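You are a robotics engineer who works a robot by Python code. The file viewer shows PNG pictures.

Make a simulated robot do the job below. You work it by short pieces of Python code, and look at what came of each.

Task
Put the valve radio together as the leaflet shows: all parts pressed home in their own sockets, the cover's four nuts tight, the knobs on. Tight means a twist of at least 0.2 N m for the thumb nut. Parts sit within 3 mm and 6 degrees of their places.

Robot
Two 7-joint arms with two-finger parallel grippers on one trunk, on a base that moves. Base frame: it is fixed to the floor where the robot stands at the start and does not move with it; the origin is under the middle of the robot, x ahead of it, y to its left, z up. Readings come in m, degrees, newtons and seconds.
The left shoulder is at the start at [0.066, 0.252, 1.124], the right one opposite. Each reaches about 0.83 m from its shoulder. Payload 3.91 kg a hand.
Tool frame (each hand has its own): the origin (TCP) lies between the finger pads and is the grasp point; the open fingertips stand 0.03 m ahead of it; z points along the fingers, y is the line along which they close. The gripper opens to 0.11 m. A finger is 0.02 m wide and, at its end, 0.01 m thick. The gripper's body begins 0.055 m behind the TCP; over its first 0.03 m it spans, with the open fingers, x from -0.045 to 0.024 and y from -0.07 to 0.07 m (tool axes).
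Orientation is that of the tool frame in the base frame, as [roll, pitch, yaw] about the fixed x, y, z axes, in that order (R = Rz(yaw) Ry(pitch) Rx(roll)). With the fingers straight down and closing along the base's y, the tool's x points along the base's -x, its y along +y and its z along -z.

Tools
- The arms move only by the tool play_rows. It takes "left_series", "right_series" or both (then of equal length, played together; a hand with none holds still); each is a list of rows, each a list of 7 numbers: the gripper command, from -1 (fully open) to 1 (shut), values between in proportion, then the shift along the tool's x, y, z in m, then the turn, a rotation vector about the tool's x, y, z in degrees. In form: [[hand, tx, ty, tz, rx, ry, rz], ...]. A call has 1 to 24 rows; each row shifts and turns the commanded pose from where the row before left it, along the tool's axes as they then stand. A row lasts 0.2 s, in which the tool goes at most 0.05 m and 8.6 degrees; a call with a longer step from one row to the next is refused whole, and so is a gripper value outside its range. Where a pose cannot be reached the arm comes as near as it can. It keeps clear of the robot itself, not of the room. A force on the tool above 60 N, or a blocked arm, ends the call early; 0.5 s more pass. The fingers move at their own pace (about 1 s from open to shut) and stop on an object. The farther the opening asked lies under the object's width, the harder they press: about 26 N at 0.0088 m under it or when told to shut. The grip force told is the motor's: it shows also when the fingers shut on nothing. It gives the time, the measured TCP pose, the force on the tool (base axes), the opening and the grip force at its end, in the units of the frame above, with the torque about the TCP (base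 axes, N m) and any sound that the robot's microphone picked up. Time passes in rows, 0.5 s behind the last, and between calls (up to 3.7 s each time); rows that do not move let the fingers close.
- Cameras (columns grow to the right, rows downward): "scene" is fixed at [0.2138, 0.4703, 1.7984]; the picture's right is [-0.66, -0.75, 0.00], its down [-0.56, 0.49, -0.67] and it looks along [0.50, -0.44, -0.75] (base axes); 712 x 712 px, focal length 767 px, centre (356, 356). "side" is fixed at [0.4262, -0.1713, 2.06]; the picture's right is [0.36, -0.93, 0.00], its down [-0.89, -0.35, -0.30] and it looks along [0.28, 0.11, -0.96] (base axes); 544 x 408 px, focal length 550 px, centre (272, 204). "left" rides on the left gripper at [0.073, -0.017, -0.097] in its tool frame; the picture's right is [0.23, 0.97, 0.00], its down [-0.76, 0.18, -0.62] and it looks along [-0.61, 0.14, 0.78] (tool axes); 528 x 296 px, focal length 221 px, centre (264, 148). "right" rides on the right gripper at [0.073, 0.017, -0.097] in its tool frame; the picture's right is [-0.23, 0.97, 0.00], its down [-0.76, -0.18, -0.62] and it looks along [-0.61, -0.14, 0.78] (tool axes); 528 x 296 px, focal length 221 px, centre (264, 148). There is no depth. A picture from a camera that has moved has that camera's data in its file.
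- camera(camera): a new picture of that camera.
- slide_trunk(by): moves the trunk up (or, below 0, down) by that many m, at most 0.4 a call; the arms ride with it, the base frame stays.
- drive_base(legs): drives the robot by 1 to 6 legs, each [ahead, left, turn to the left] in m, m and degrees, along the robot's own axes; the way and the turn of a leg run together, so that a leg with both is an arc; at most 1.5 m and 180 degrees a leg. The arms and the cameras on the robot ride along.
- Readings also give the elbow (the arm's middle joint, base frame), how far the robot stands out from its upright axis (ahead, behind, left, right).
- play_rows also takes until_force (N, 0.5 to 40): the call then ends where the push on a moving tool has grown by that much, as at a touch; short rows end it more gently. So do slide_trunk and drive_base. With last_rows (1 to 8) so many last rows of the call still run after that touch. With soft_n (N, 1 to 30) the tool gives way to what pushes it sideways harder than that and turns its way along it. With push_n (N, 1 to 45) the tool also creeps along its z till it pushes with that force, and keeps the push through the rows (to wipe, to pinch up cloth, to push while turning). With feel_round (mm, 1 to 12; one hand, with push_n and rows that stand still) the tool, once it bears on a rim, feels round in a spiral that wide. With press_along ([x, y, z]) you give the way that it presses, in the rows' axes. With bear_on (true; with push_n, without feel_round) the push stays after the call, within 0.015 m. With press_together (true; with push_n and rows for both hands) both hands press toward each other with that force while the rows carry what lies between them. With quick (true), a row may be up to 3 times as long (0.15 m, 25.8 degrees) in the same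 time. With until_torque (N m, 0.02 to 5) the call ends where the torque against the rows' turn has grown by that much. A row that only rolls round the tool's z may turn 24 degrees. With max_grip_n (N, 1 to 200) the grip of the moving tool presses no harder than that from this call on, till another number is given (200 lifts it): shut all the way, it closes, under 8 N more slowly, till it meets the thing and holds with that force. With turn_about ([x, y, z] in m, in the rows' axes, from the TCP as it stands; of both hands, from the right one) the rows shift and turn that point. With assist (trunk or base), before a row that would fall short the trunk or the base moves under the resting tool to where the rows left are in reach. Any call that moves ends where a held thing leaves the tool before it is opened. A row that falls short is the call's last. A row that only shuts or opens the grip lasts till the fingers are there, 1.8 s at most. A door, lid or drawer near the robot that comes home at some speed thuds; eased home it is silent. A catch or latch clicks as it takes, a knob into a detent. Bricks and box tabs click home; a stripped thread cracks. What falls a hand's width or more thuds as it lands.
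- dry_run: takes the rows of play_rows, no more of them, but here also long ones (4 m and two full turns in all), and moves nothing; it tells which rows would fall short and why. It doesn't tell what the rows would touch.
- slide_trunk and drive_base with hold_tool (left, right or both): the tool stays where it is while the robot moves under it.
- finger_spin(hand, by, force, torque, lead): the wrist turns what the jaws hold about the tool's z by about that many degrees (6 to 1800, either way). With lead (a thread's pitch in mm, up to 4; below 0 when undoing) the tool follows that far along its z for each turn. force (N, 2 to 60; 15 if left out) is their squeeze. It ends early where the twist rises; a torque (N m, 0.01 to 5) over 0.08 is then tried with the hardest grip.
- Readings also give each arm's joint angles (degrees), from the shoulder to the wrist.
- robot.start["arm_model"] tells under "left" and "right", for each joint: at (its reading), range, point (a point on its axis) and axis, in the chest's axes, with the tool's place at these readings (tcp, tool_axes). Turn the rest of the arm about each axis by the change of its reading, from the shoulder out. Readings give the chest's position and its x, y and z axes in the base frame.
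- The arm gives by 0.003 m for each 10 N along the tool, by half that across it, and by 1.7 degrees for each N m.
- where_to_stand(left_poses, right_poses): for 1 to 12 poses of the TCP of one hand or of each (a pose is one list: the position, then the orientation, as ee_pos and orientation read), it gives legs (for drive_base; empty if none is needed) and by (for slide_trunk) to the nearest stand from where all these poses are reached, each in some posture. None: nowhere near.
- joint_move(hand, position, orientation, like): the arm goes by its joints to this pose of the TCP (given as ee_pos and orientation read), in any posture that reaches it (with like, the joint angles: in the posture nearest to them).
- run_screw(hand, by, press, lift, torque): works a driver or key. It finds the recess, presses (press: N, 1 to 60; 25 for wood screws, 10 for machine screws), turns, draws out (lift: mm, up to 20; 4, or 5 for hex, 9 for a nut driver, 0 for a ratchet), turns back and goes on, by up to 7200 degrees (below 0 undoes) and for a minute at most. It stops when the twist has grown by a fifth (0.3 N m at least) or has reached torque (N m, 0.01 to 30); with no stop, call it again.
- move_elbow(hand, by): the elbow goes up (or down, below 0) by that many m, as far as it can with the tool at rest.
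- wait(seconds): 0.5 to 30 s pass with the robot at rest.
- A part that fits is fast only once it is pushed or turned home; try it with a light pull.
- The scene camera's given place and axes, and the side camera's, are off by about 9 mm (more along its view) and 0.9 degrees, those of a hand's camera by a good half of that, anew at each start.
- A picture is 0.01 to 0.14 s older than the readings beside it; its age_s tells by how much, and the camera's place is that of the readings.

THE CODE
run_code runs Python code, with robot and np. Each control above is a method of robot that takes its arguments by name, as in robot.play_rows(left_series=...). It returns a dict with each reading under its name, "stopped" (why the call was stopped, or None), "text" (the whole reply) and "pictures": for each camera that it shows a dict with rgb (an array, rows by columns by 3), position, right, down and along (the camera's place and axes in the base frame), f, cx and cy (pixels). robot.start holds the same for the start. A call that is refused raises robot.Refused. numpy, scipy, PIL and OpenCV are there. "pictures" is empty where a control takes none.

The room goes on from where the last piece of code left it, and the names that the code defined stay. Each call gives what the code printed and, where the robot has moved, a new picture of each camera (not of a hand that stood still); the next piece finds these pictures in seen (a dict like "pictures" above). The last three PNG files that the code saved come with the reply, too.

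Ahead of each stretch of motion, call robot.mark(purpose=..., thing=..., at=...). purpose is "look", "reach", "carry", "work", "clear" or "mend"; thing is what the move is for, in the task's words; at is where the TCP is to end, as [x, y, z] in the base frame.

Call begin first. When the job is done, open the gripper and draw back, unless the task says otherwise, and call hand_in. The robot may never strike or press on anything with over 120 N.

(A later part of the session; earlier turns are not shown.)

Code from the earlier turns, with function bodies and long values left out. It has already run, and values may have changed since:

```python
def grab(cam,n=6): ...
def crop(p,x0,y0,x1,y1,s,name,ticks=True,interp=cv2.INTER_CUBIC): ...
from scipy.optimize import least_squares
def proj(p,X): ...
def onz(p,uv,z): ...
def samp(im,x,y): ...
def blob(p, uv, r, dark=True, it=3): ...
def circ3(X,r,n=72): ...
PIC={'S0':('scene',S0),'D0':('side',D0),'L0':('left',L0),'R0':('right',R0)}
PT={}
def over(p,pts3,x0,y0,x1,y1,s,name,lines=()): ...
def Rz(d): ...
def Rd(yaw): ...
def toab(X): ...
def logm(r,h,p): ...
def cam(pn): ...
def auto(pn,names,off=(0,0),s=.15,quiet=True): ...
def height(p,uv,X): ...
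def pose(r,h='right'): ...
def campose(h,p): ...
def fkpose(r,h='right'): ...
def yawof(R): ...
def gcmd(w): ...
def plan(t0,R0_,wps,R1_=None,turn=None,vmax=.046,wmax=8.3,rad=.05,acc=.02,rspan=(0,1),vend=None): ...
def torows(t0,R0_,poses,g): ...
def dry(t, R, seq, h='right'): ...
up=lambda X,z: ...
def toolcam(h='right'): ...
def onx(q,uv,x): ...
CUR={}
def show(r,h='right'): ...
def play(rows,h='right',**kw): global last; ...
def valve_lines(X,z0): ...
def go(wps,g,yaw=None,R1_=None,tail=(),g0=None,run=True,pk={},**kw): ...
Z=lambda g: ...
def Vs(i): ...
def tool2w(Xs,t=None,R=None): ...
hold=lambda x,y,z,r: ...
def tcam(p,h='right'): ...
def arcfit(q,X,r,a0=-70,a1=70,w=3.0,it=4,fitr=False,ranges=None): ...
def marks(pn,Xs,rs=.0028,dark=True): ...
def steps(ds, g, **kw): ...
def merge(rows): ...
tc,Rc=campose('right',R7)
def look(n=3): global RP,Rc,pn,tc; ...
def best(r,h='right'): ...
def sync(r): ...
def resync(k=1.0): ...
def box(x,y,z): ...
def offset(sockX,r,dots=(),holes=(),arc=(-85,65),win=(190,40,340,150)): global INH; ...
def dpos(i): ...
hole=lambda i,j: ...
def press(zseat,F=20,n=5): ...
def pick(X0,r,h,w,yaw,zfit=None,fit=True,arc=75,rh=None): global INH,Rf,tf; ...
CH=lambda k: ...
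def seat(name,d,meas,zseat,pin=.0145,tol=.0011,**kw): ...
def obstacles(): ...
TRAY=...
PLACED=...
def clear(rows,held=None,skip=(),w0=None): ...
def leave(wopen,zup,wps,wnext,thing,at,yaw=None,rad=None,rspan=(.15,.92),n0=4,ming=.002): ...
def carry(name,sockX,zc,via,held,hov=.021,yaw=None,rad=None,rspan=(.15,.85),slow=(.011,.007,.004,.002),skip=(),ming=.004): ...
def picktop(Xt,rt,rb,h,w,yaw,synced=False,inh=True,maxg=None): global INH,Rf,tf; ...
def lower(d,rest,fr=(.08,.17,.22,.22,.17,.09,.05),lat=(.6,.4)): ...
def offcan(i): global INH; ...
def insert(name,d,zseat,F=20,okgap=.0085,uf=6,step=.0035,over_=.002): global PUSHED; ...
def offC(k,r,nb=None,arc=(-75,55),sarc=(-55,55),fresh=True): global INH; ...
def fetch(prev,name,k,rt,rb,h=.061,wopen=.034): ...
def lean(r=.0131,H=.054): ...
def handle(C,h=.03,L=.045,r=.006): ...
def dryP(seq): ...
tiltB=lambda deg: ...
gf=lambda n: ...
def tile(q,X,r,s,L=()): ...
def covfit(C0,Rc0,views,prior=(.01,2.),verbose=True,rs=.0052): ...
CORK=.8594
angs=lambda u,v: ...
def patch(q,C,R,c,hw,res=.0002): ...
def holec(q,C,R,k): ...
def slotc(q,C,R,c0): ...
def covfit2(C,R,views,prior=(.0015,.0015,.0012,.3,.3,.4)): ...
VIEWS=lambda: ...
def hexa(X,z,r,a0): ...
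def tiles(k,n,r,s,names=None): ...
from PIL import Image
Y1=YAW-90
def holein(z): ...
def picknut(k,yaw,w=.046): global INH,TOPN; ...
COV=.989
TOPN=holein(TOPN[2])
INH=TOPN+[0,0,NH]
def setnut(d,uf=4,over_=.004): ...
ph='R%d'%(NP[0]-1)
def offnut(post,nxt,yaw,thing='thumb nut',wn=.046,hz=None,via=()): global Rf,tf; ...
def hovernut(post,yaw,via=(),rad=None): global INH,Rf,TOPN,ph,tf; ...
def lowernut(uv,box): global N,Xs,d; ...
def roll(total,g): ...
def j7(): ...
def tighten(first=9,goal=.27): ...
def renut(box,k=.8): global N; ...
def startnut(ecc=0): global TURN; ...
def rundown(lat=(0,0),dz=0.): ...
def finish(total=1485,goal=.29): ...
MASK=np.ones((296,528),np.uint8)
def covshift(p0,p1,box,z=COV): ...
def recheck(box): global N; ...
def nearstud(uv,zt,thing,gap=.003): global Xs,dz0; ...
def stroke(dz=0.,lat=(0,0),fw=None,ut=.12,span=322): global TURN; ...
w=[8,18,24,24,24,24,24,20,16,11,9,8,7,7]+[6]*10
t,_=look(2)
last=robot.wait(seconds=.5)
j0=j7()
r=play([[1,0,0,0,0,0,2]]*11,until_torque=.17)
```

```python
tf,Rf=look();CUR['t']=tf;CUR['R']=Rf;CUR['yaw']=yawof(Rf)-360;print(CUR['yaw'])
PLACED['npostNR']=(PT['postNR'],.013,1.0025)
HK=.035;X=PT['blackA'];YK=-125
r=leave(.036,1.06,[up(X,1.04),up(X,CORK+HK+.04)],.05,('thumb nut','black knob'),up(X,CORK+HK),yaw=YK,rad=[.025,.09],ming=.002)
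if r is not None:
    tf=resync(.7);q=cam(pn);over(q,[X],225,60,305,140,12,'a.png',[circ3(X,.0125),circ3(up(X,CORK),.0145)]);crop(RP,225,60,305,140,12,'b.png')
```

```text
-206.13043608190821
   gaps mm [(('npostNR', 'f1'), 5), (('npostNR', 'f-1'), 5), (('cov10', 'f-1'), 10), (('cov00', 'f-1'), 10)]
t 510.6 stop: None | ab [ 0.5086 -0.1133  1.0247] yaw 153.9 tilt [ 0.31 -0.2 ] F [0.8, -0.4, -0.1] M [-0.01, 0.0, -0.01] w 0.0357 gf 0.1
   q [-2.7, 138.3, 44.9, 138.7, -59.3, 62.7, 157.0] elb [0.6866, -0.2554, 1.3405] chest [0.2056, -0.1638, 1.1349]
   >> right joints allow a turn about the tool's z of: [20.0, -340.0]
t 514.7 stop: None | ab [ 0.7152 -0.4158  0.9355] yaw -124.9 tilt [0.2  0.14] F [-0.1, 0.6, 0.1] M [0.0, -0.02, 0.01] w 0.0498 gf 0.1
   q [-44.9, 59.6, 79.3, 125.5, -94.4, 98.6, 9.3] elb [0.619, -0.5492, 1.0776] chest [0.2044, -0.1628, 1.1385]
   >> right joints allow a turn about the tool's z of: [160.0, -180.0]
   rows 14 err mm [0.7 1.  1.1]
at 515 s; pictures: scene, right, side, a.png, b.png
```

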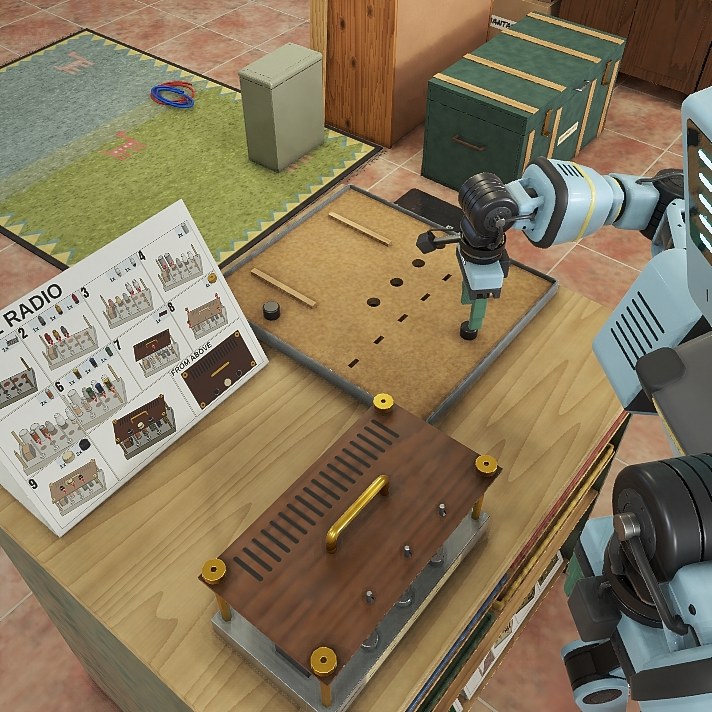

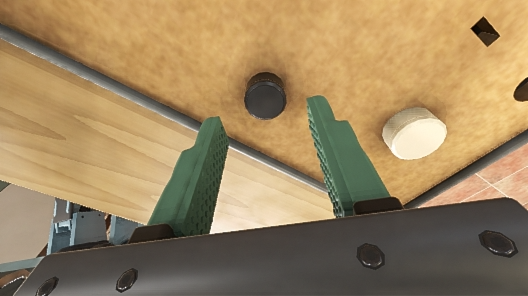

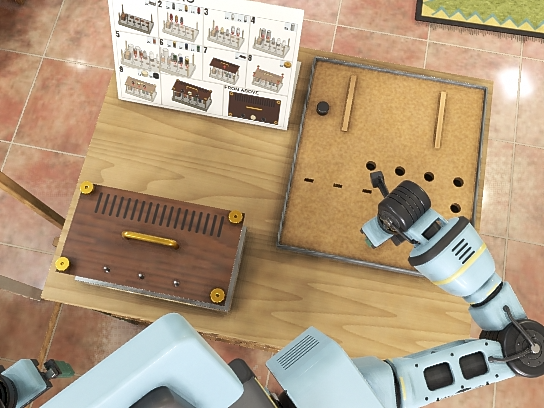

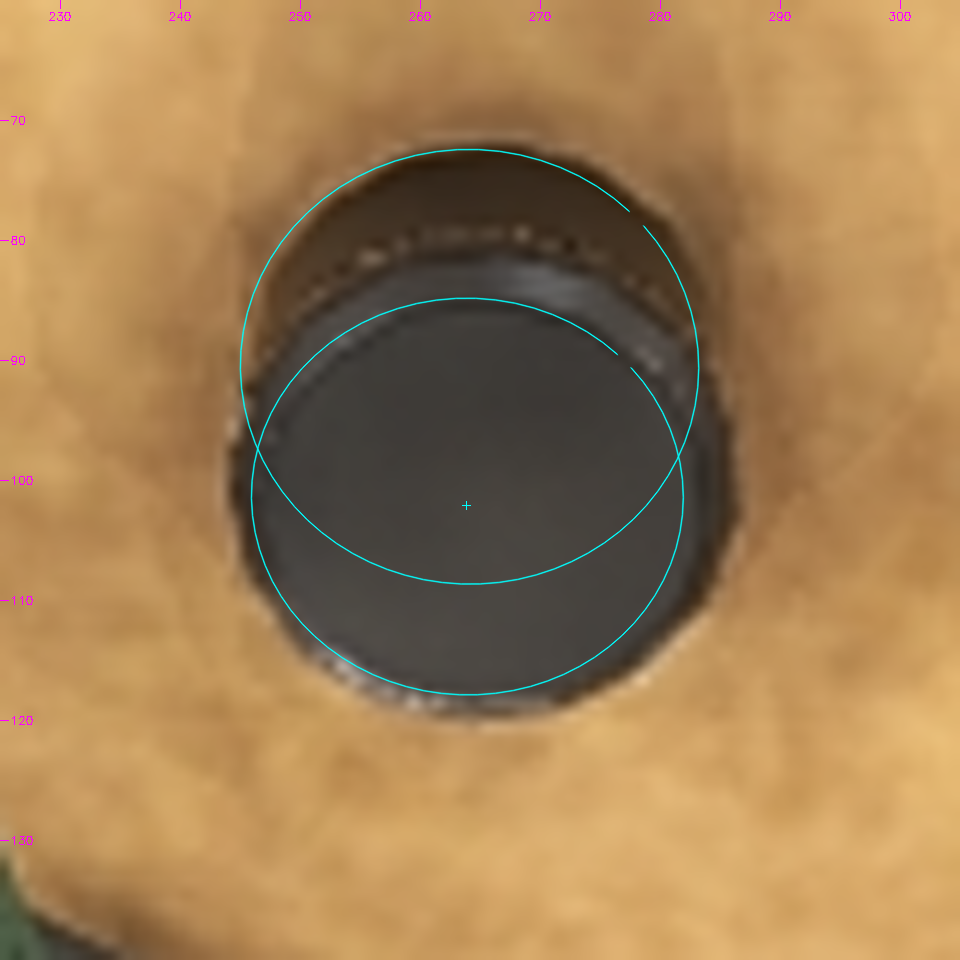

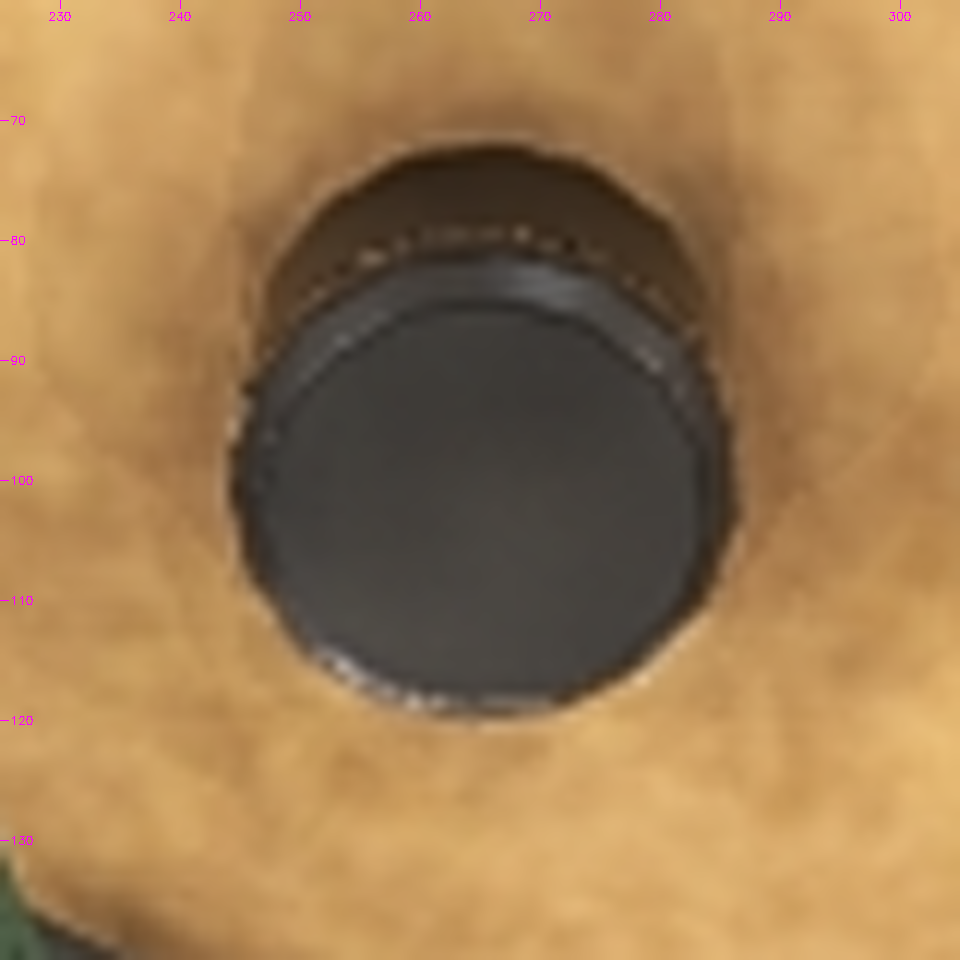

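```python
def edges(q,C,a,w):
    u=proj(q,C(a));t=proj(q,C(a+.01))-proj(q,C(a-.01));n=np.stack([t[:,1],-t[:,0]],-1);n/=np.linalg.norm(n,axis=1)[:,None]
    s=np.arange(-w-.5,w+.51,.125);pp=u[:,None,:]+s[None,:,None]*n[:,None,:];v=samp(q['rgb'],pp[...,0],pp[...,1])
    g=np.linalg.norm(v[:,8:]-v[:,:-8],axis=-1);ss=s[4:-4];gm=g.max(1,keepdims=True);ww=np.clip(g-.6*gm,0,None)+1e-9
    k=g.argmax(1);ww=ww*(np.abs(np.arange(len(ss))[None]-k[:,None])<=8)
    return u+((ww*ss).sum(1)/ww.sum(1))[:,None]*n,n
def knobfit(x0,zb,free=(0,1,2,3),A1=(-55,80),A2=(105,280),w=3.,name='c.png',win=(220,55,310,165)):
    """tool frame: x,y,r,h of a cylinder whose bottom is at depth zb"""
    q=tcam(RP);x=np.array(x0,float);a1=np.radians(np.arange(A1[0],A1[1],3.));a2=np.radians(np.arange(A2[0],A2[1],3.))
    C=lambda x,h,a:np.stack([x[0]+x[2]*np.cos(a),x[1]+x[2]*np.sin(a),0*a+zb-h],-1)
    for i in range(4):
        E1,n1=edges(q,lambda a:C(x,0,a),a1,w);E2,n2=edges(q,lambda a:C(x,x[3],a),a2,w)
        def f(p):
            y=x.copy();y[list(free)]=p
            return np.r_[((proj(q,C(y,0,a1))-E1)*n1).sum(1),((proj(q,C(y,y[3],a2))-E2)*n2).sum(1)]
        o=least_squares(f,x[list(free)],loss='cauchy',f_scale=.3,x_scale=1e-3);x[list(free)]=o.x;w=max(1.3,w*.7)
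    over(q,[],*win,9,name,[C(x,0,a1),C(x,x[3],a2)]);print('fit mm',x*1e3,'err',np.median(np.abs(o.fun)).round(2));return x,np.median(np.abs(o.fun))
def pickknob(k,r0,h0,w,yaw):
    global INH,KF,tf,Rf
    p=Rc.T@(up(PT[k],CORK)-tc);zb=tf[2]-CORK
    KF,e=knobfit([p[0],p[1],r0,h0],zb,name='b.png',win=(220,45,310,150));X=tf+Rf@[KF[0],KF[1],zb];dev=X-up(PT[k],CORK);print('knob at',toab(X),'dev',toab(dev)*1e3)
    if np.linalg.norm(dev)>.004 or e>.5: print('doubt');return False
    go([up(X,CUR['t'][2]-.6*(CUR['t'][2]-CORK-HK)),up(X,CORK+HK)],gcmd(w),R1_=Rd(yaw),tail=[Z(1)],pk=dict(vmax=.03,acc=.012,rad=.02))
    tf,Rf=look();zb=tf[2]-CORK;KF,e=knobfit([0,0,KF[2],KF[3]],zb,free=(0,1),A1=(-45,55),A2=(135,235));INH=np.array([KF[0],KF[1],zb]);print('in hand',INH*1e3)
    TRAY.pop(k,None);return True
pickknob('blackA',.0145,.017,.05,YK)
```

```text
fit mm [-0.8426  0.0177 14.7139 17.4309] err 0.13
knob at [ 0.7146 -0.4155  0.8594] dev [0.1291 1.3654 0.0049]
t 516.2 stop: None | ab [ 0.7143 -0.4152  0.8927] yaw -124.9 tilt [-0.37 -0.01] F [-0.5, 0.4, 0.0] M [0.03, 0.02, 0.0] w 0.0284 gf 25.7
   q [-45.6, 59.1, 71.6, 125.4, -99.5, 92.0, 9.5] elb [0.6135, -0.5511, 1.0773] chest [0.2044, -0.1628, 1.1385]
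   >> right joints allow a turn about the tool's z of: [160.0, -180.0]
   rows 4 err mm [-0.3  0.3 -1.7]
fit mm [-0.0895  0.0925 14.7139 17.4309] err 0.24
in hand [-0.0895  0.0925 33.2015]
at 516 s; pictures: scene, right, side, b.png, c.png
```

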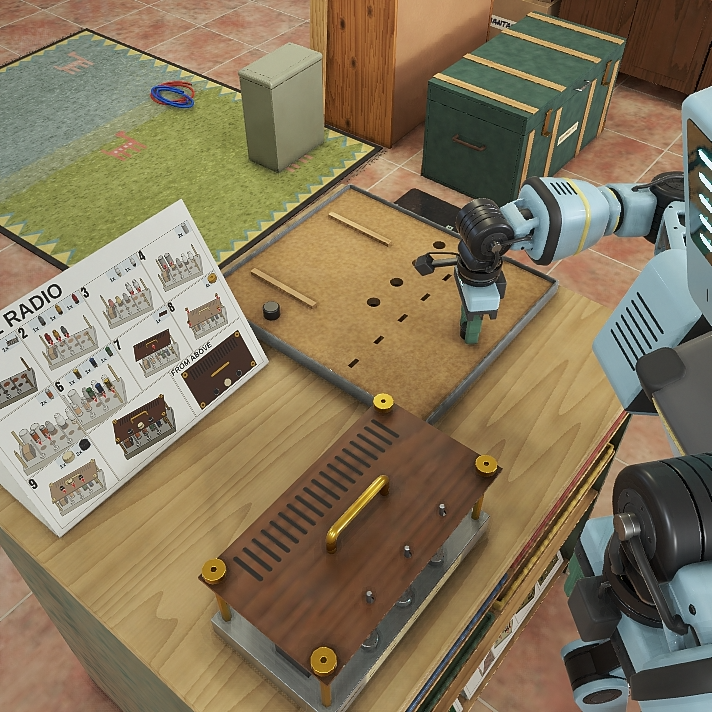

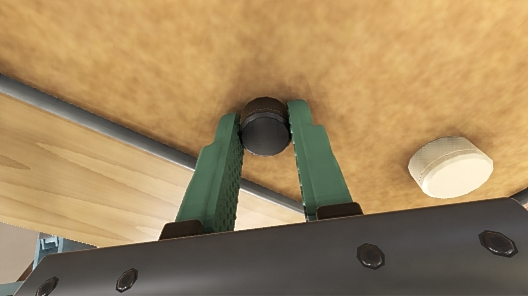

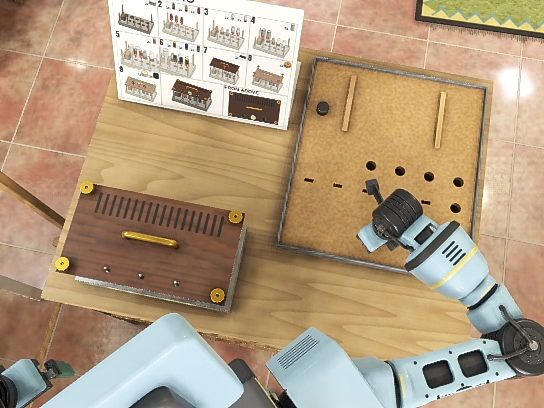

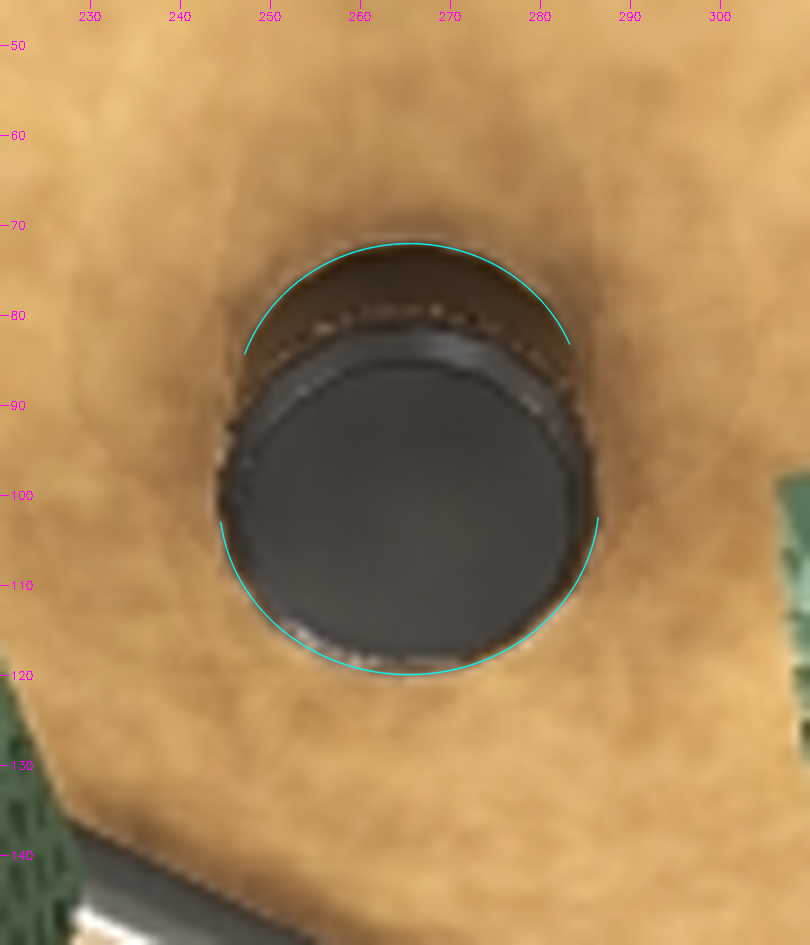

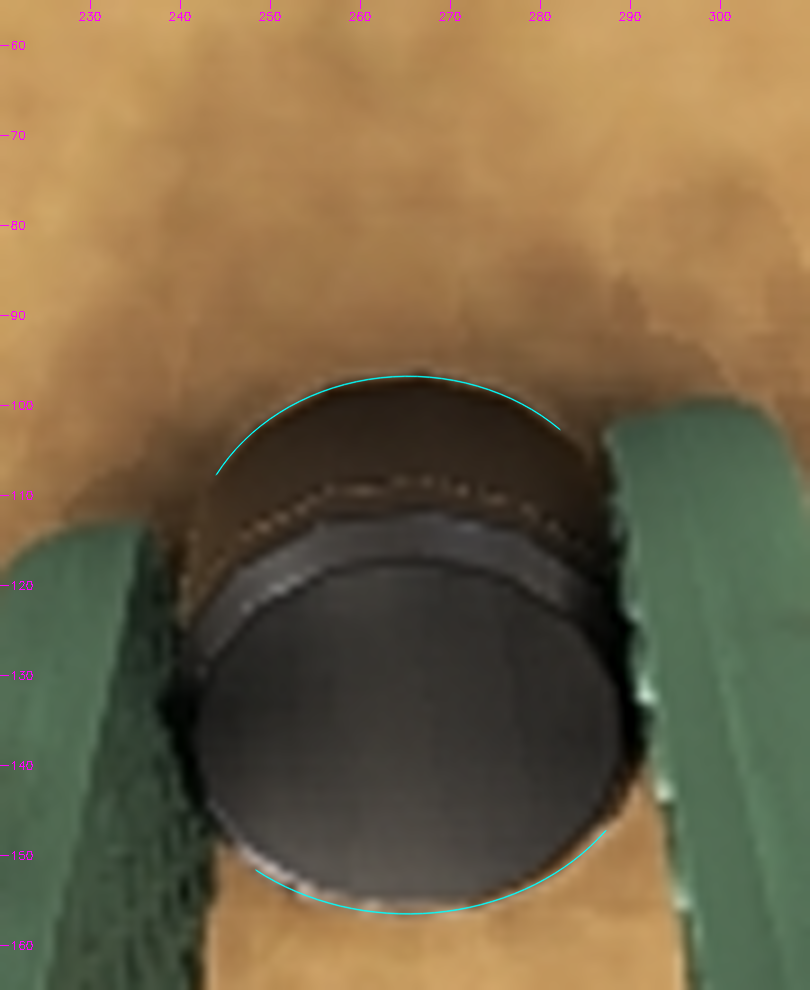

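```python
def tryto(k,yaw,via=(),zc=1.09):
    t=CUR['t'].copy();goal=PT[k]-Rd(yaw)@INH
    rows=go([up(t,zc)]+[up(v,zc) for v in via]+[up(goal,zc),goal+[0,0,.05]],1,yaw=yaw,run=False,pk=dict(rad=[.1]+[.08]*len(via)+[.01],acc=.016),tail=[[1,0,0,.03,0,0,0],[1,0,0,.035,0,0,0]])
    print(k,yaw,len(rows),robot.dry_run(right_series=merge(rows))['text'][:400])
for k in('sh3','sh2','sh1'):
    for yaw in(-80,-125): tryto(k,yaw)
```

```text
sh3 -80 17 every row is in reach
sh3 -125 17 every row is in reach
sh2 -80 19 right hand would fall short: row 16, 17 (row 16: joint 2 at its end (1 is at the shoulder); short by 0.011 m and 1.0 degrees; another posture of the arm reaches the last pose; with assist the robot looks for a place from which the rows are in reach)
sh2 -125 19 right hand would fall short: row 16, 17 (row 16: joint 2 at its end (1 is at the shoulder); short by 0.011 m and 0.0 degrees; another posture of the arm reaches the last pose; with assist the robot looks for a place from which the rows are in reach)
sh1 -80 20 right hand would fall short: row 16, 17, 18 (row 16: joint 2 at its end (1 is at the shoulder); short by 0.042 m and 3.0 degrees; another posture of the arm reaches the last pose; with assist the robot looks for a place from which the rows are in reach)
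sh1 -125 20 right hand would fall short: row 16, 17, 18 (row 16: joint 2 at its end (1 is at the shoulder); short by 0.042 m and 0.0 degrees; another posture of the arm reaches the last pose; with assist the robot looks for a place from which the rows are in reach)
at 516 s; pictures: scene, side
```

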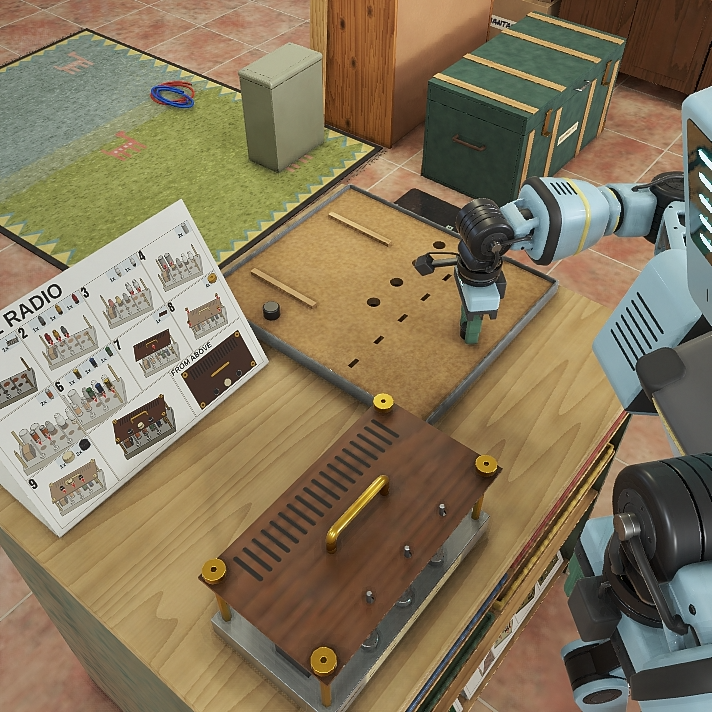

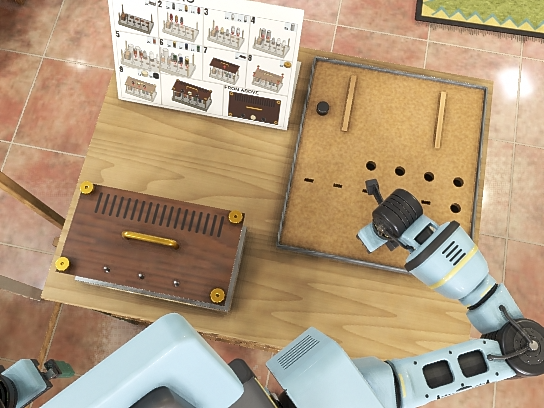

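```python
ZS=1.003
def hoverknob(name,k,yaw,r_,via=(),rad=None,hov=.043):
    global tf,Rf,INH,ph,KF
    r=carry(name,up(PT[k],ZS),1.092,list(via),(r_,INH[2]),hov=hov,yaw=yaw,rad=rad or [.10,.012],rspan=(.08,.92),slow=(.004,.003,.002),skip=(k,))
    if r is None: return
    tf,Rf=look();ph=pn;print(toab(tf),toab(tf-tc)*1e3)
    K,e=knobfit(KF,INH[2],free=(0,1),A1=(-45,55),A2=(135,235),w=1.5)
    X=up(PT[k],ZS);u=proj(cam(pn),X);print('expected px',u);x0,y0=int(u[0])-20,int(u[1])-22;print('crop origin',x0,y0)
    over(cam(pn),[X,up(X,COV)],x0,y0,x0+40,y0+40,24,'a.png',[circ3(X,.0025),circ3(up(X,COV),.003)])
    crop(RP,x0,y0,x0+40,y0+40,24,'b.png')
hoverknob('black knob','sh3',Y1,.0148)
```

```text
gaps mm [(('cov01', 'part'), 22), (('cov11', 'part'), 27), (('cov11', 'f1'), 28), (('cov01', 'f-1'), 29)]
t 520.2 stop: None | ab [ 0.5151 -0.0271  1.078 ] yaw -80.1 tilt [ 0.11 -0.1 ] F [-0.3, 0.0, -0.3] M [0.0, -0.01, 0.0] w 0.0284 gf 25.8
   q [-39.7, 140.1, 91.0, 118.8, -67.3, 95.0, 39.0] elb [0.7228, -0.1607, 1.2283] chest [0.2056, -0.1637, 1.1344]
   >> right joints allow a turn about the tool's z of: [140.0, -210.0]
   rows 18 err mm [ -0.3   0.4 -10.2]
   err mm [-0.3  0.4 -1.2]
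[ 0.5154 -0.027   1.0779] [-0.4413 -0.2785  0.1348]
fit mm [-0.369   0.3237 14.7139 17.4309] err 0.22
expected px [265.0553  92.0751]
crop origin 245 70
at 520 s; pictures: scene, right, side, c.png, a.png, b.png
```

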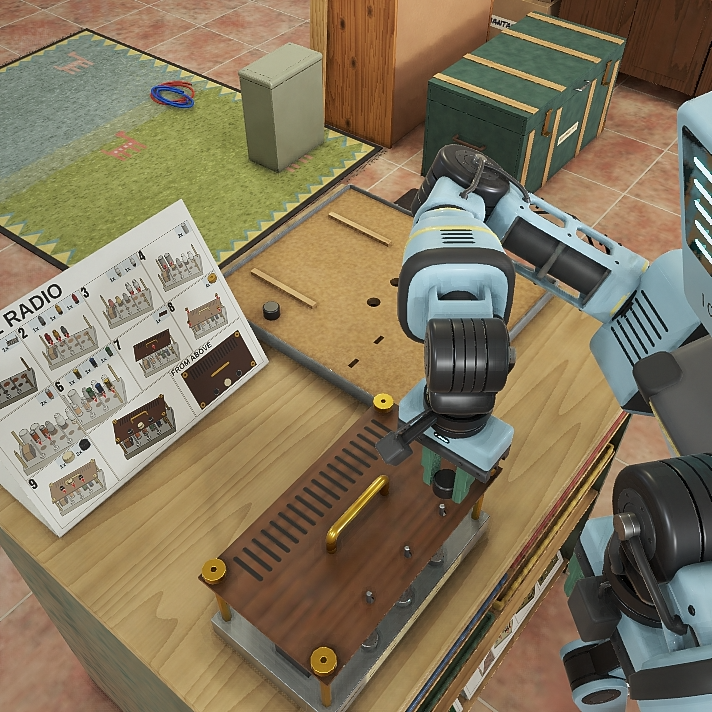

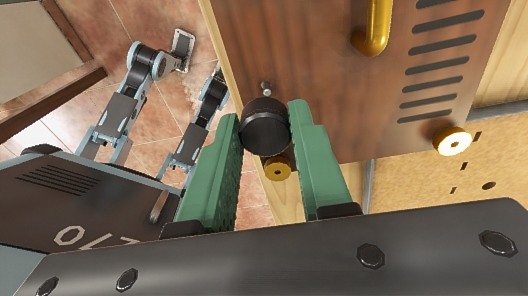

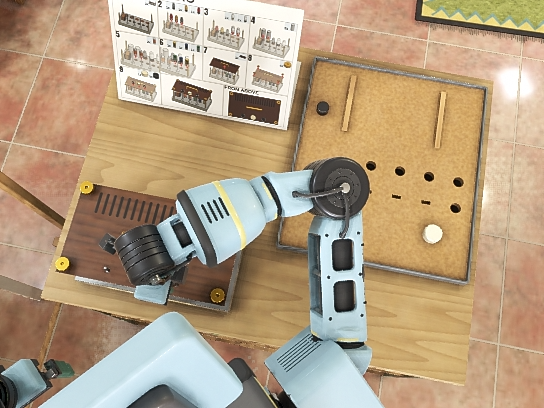

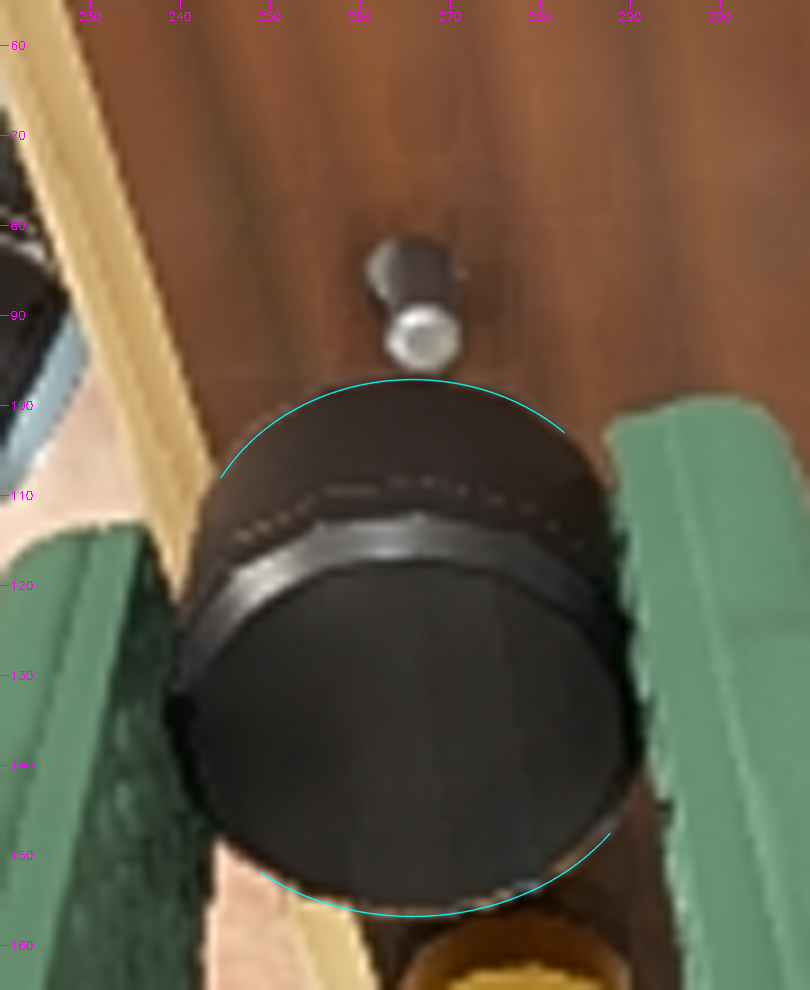

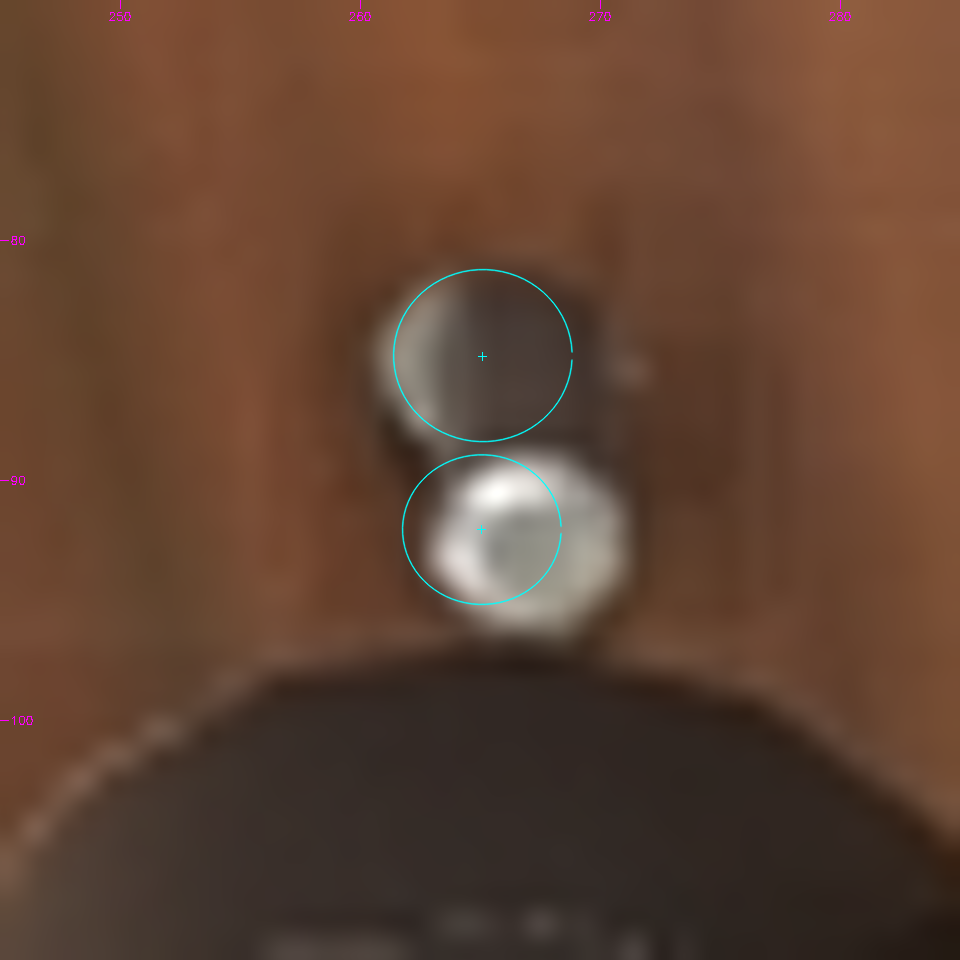

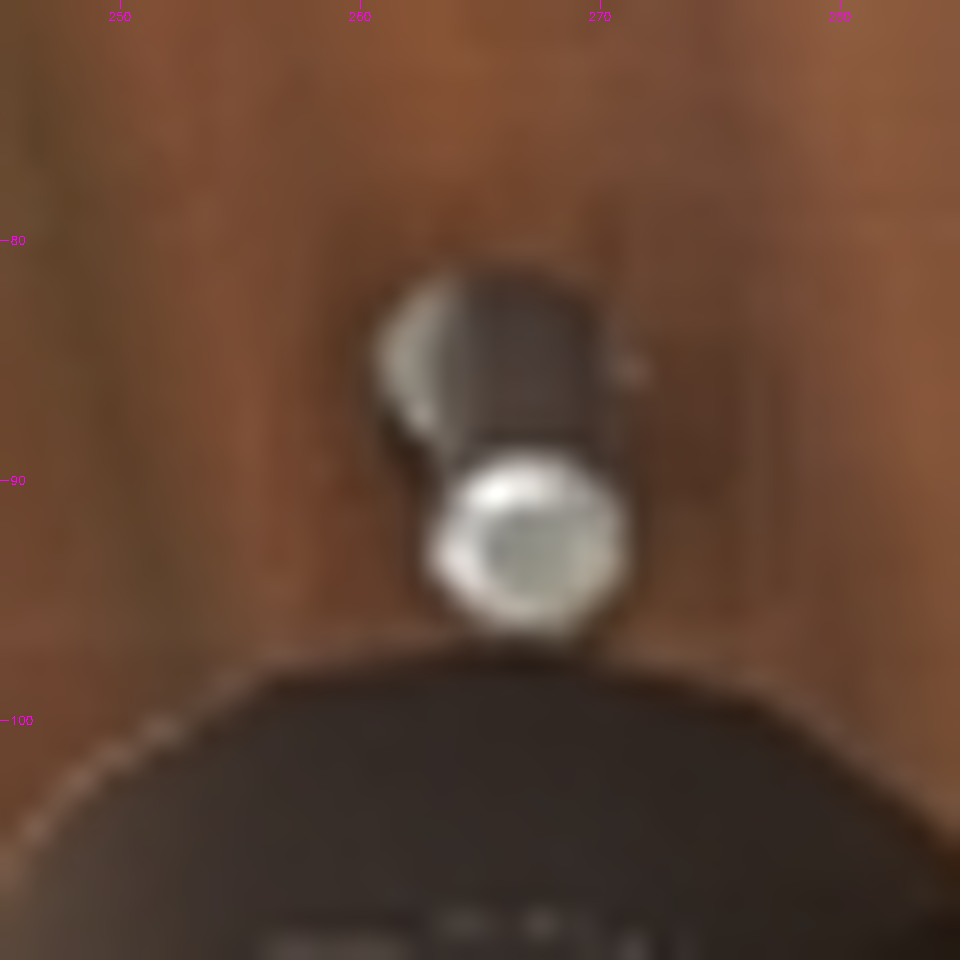

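```python
r=nearstud([267.08,92.9],ZS,'black knob');BOX=(.60,.66,-.095,-.02);e=recheck(BOX)
```

```text
stud [ 0.5168 -0.0286  1.0029] offset mm [  0.9276  -1.8473 -41.7477]
t 521.3 stop: None | ab [ 0.5152 -0.0299  1.0388] yaw -80.1 tilt [ 0.12 -0.04] F [-0.4, 1.8, 1.8] M [0.01, 0.01, 0.0] w 0.0284 gf 26.0
   q [-45.2, 139.0, 88.9, 122.2, -73.2, 91.7, 40.2] elb [0.732, -0.1615, 1.2116] chest [0.2039, -0.1643, 1.1393]
   >> right joints allow a turn about the tool's z of: [140.0, -210.0]
shift [ 0.4354 -0.0307  0.5146] yaw 0.05 n 12625 rms 0.029 0.193
part-stud mm [-0.3274 -0.5924  2.9713]
at 521 s; pictures: scene, right, side
```

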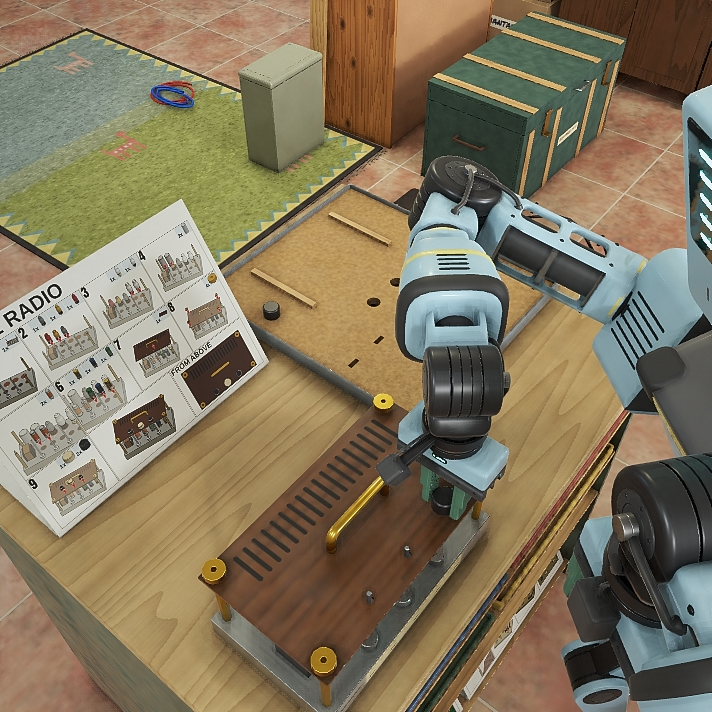

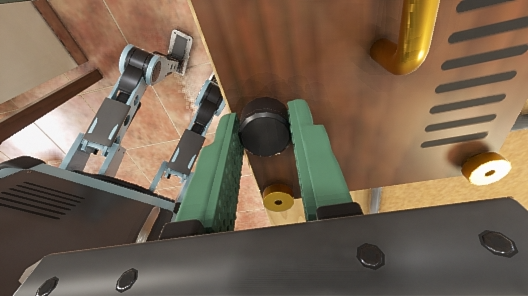

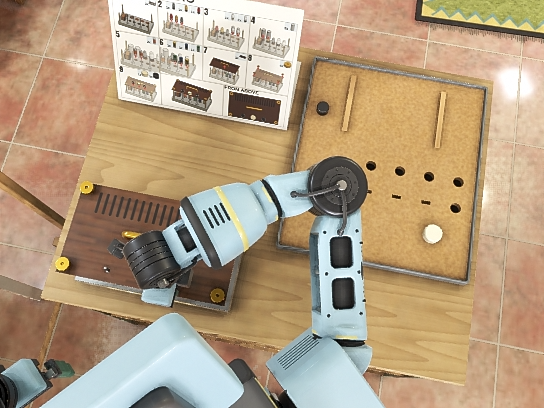

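```python
def slideknob(name,e,uf=6):
    robot.mark(purpose='work',thing=name,at=[float(x) for x in up(CUR['t']+e,COV+.001+INH[2])])
    ex=e*[.7,.7,0];D=e[2]-(ZS-COV)-.001+.003
    r=steps([ex*.6+[0,0,-.001],ex*.4+[0,0,-.002]]+[[0,0,D/5]]*5,1,until_force=uf)
    t,_=look();print('knob bottom over cover mm',(t[2]-INH[2]-COV)*1e3);knobfit(KF,INH[2],free=(0,1),A1=(-45,55),A2=(135,235),w=1.5);return r
r=slideknob('black knob',e);e=recheck(BOX)
```

```text
t 522.5 stop: stopped in row 3 (right hand): the force on the tool changed by as much as was asked; the commanded pose now lies on the row's line, as far along as the tool got | ab [ 0.5152 -0.0299  1.0391] yaw -80.1 tilt [ 0.09 -0.02] F [-0.6, -0.4, 0.5] M [0.03, -0.01, -0.02] w 0.0284 gf 25.7
   q [-44.9, 139.0, 88.7, 122.2, -73.1, 91.6, 40.2] elb [0.7317, -0.158, 1.2118] chest [0.2039, -0.1643, 1.1392]
   >> right joints allow a turn about the tool's z of: [140.0, -210.0]
   >> stopped in row 3 (right hand): the force on the tool changed by as much as was asked; the commanded pose now lies on the row's line, as far along as the tool got
knob bottom over cover mm 16.64316985602843
fit mm [-0.1884 -0.1194 14.7139 17.4309] err 0.28
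shift [ 0.5232 -0.1101  0.438 ] yaw 0.06 n 12625 rms 0.029 0.193
part-stud mm [-0.3103 -0.7683  2.8973]
at 522 s; pictures: scene, side, c.png
```

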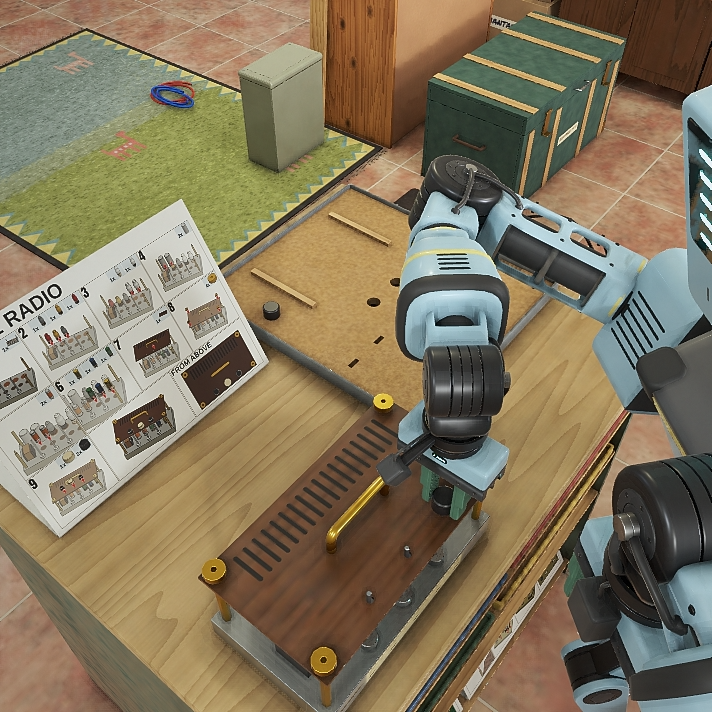

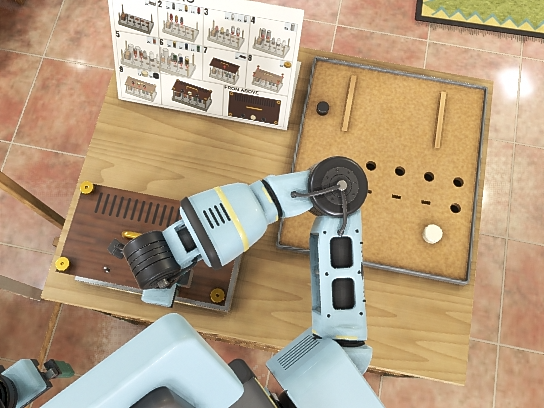

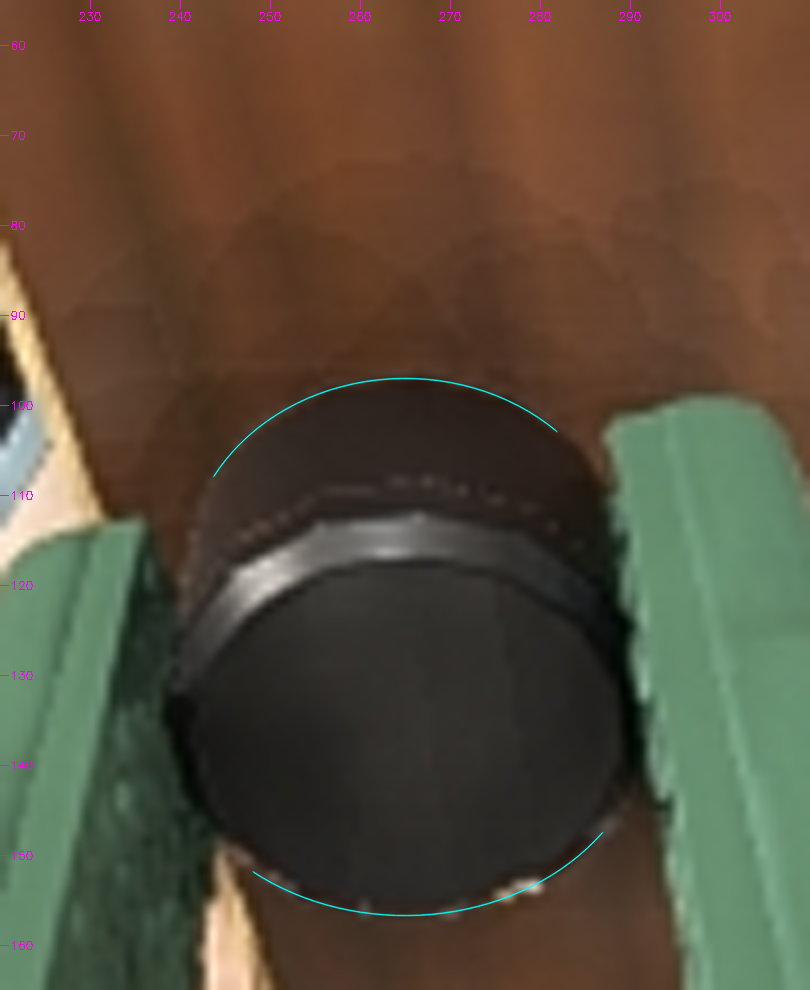

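```python
q=cam(ph)
for k,uv in(('postNR',(278,172)),('postFR',(455,145))):
    X=up(PT[k],1.0022);u=blob(q,np.array(uv,float),4,True,5);print(k,u,proj(q,X),toab(onz(q,u,1.0022)))
# triangulate the three shaft tips from the fixed cameras and earlier hand pictures
for nm in PIC:
    if not nm.startswith('R'): continue
    try:
        if int(nm[1:])<66: continue
    except: continue
    q=cam(nm);u=proj(q,up(PT['sh3'],ZS))
    if 5<u[0]<523 and 5<u[1]<290 and MASK[int(u[1]),int(u[0])] and (up(PT['sh3'],ZS)-q['position'])@q['along']>0: print(nm,np.round(u),np.round(toab(q['position']),3))
```

```text
postNR [277.7345 172.506 ] [276.401  172.1535] [ 0.5092 -0.1137  1.0022]
postFR [454.447  144.6026] [452.8203 144.2432] [ 0.6698 -0.1135  1.0022]
R113 [126. 148.] [ 0.574 -0.129  1.107]
R114 [126. 148.] [ 0.574 -0.129  1.107]
R115 [154. 181.] [ 0.563 -0.152  1.106]
R120 [265.  92.] [0.531 0.04  1.161]
at 522 s; pictures: none, as the robot has not moved
```

```python
ims=[];obs=[]
for nm in('R113','R115'):
    q=cam(nm);X=up(PT['sh3'],ZS);u=proj(q,X);x0,y0=int(u[0])-20,int(u[1])-20
    over(q,[X,up(X,1.006),up(X,COV)],x0,y0,x0+45,y0+40,20,'t.png');ims.append(np.array(Image.open('t.png')));print(nm,x0,y0,u)
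Image.fromarray(np.hstack(ims)).save('a.png')
S=grab('scene',4);PIC['Sn']=('scene',S);q=cam('Sn')
over(q,[up(PT[k],z) for k in('sh1','sh2','sh3') for z in(ZS,COV)],350,480,470,610,10,'b.png')
```

```text
R113 105 128 [125.6083 148.1378]
R115 133 160 [153.7566 180.8245]
at 522 s; pictures: t.png, a.png, b.png
```

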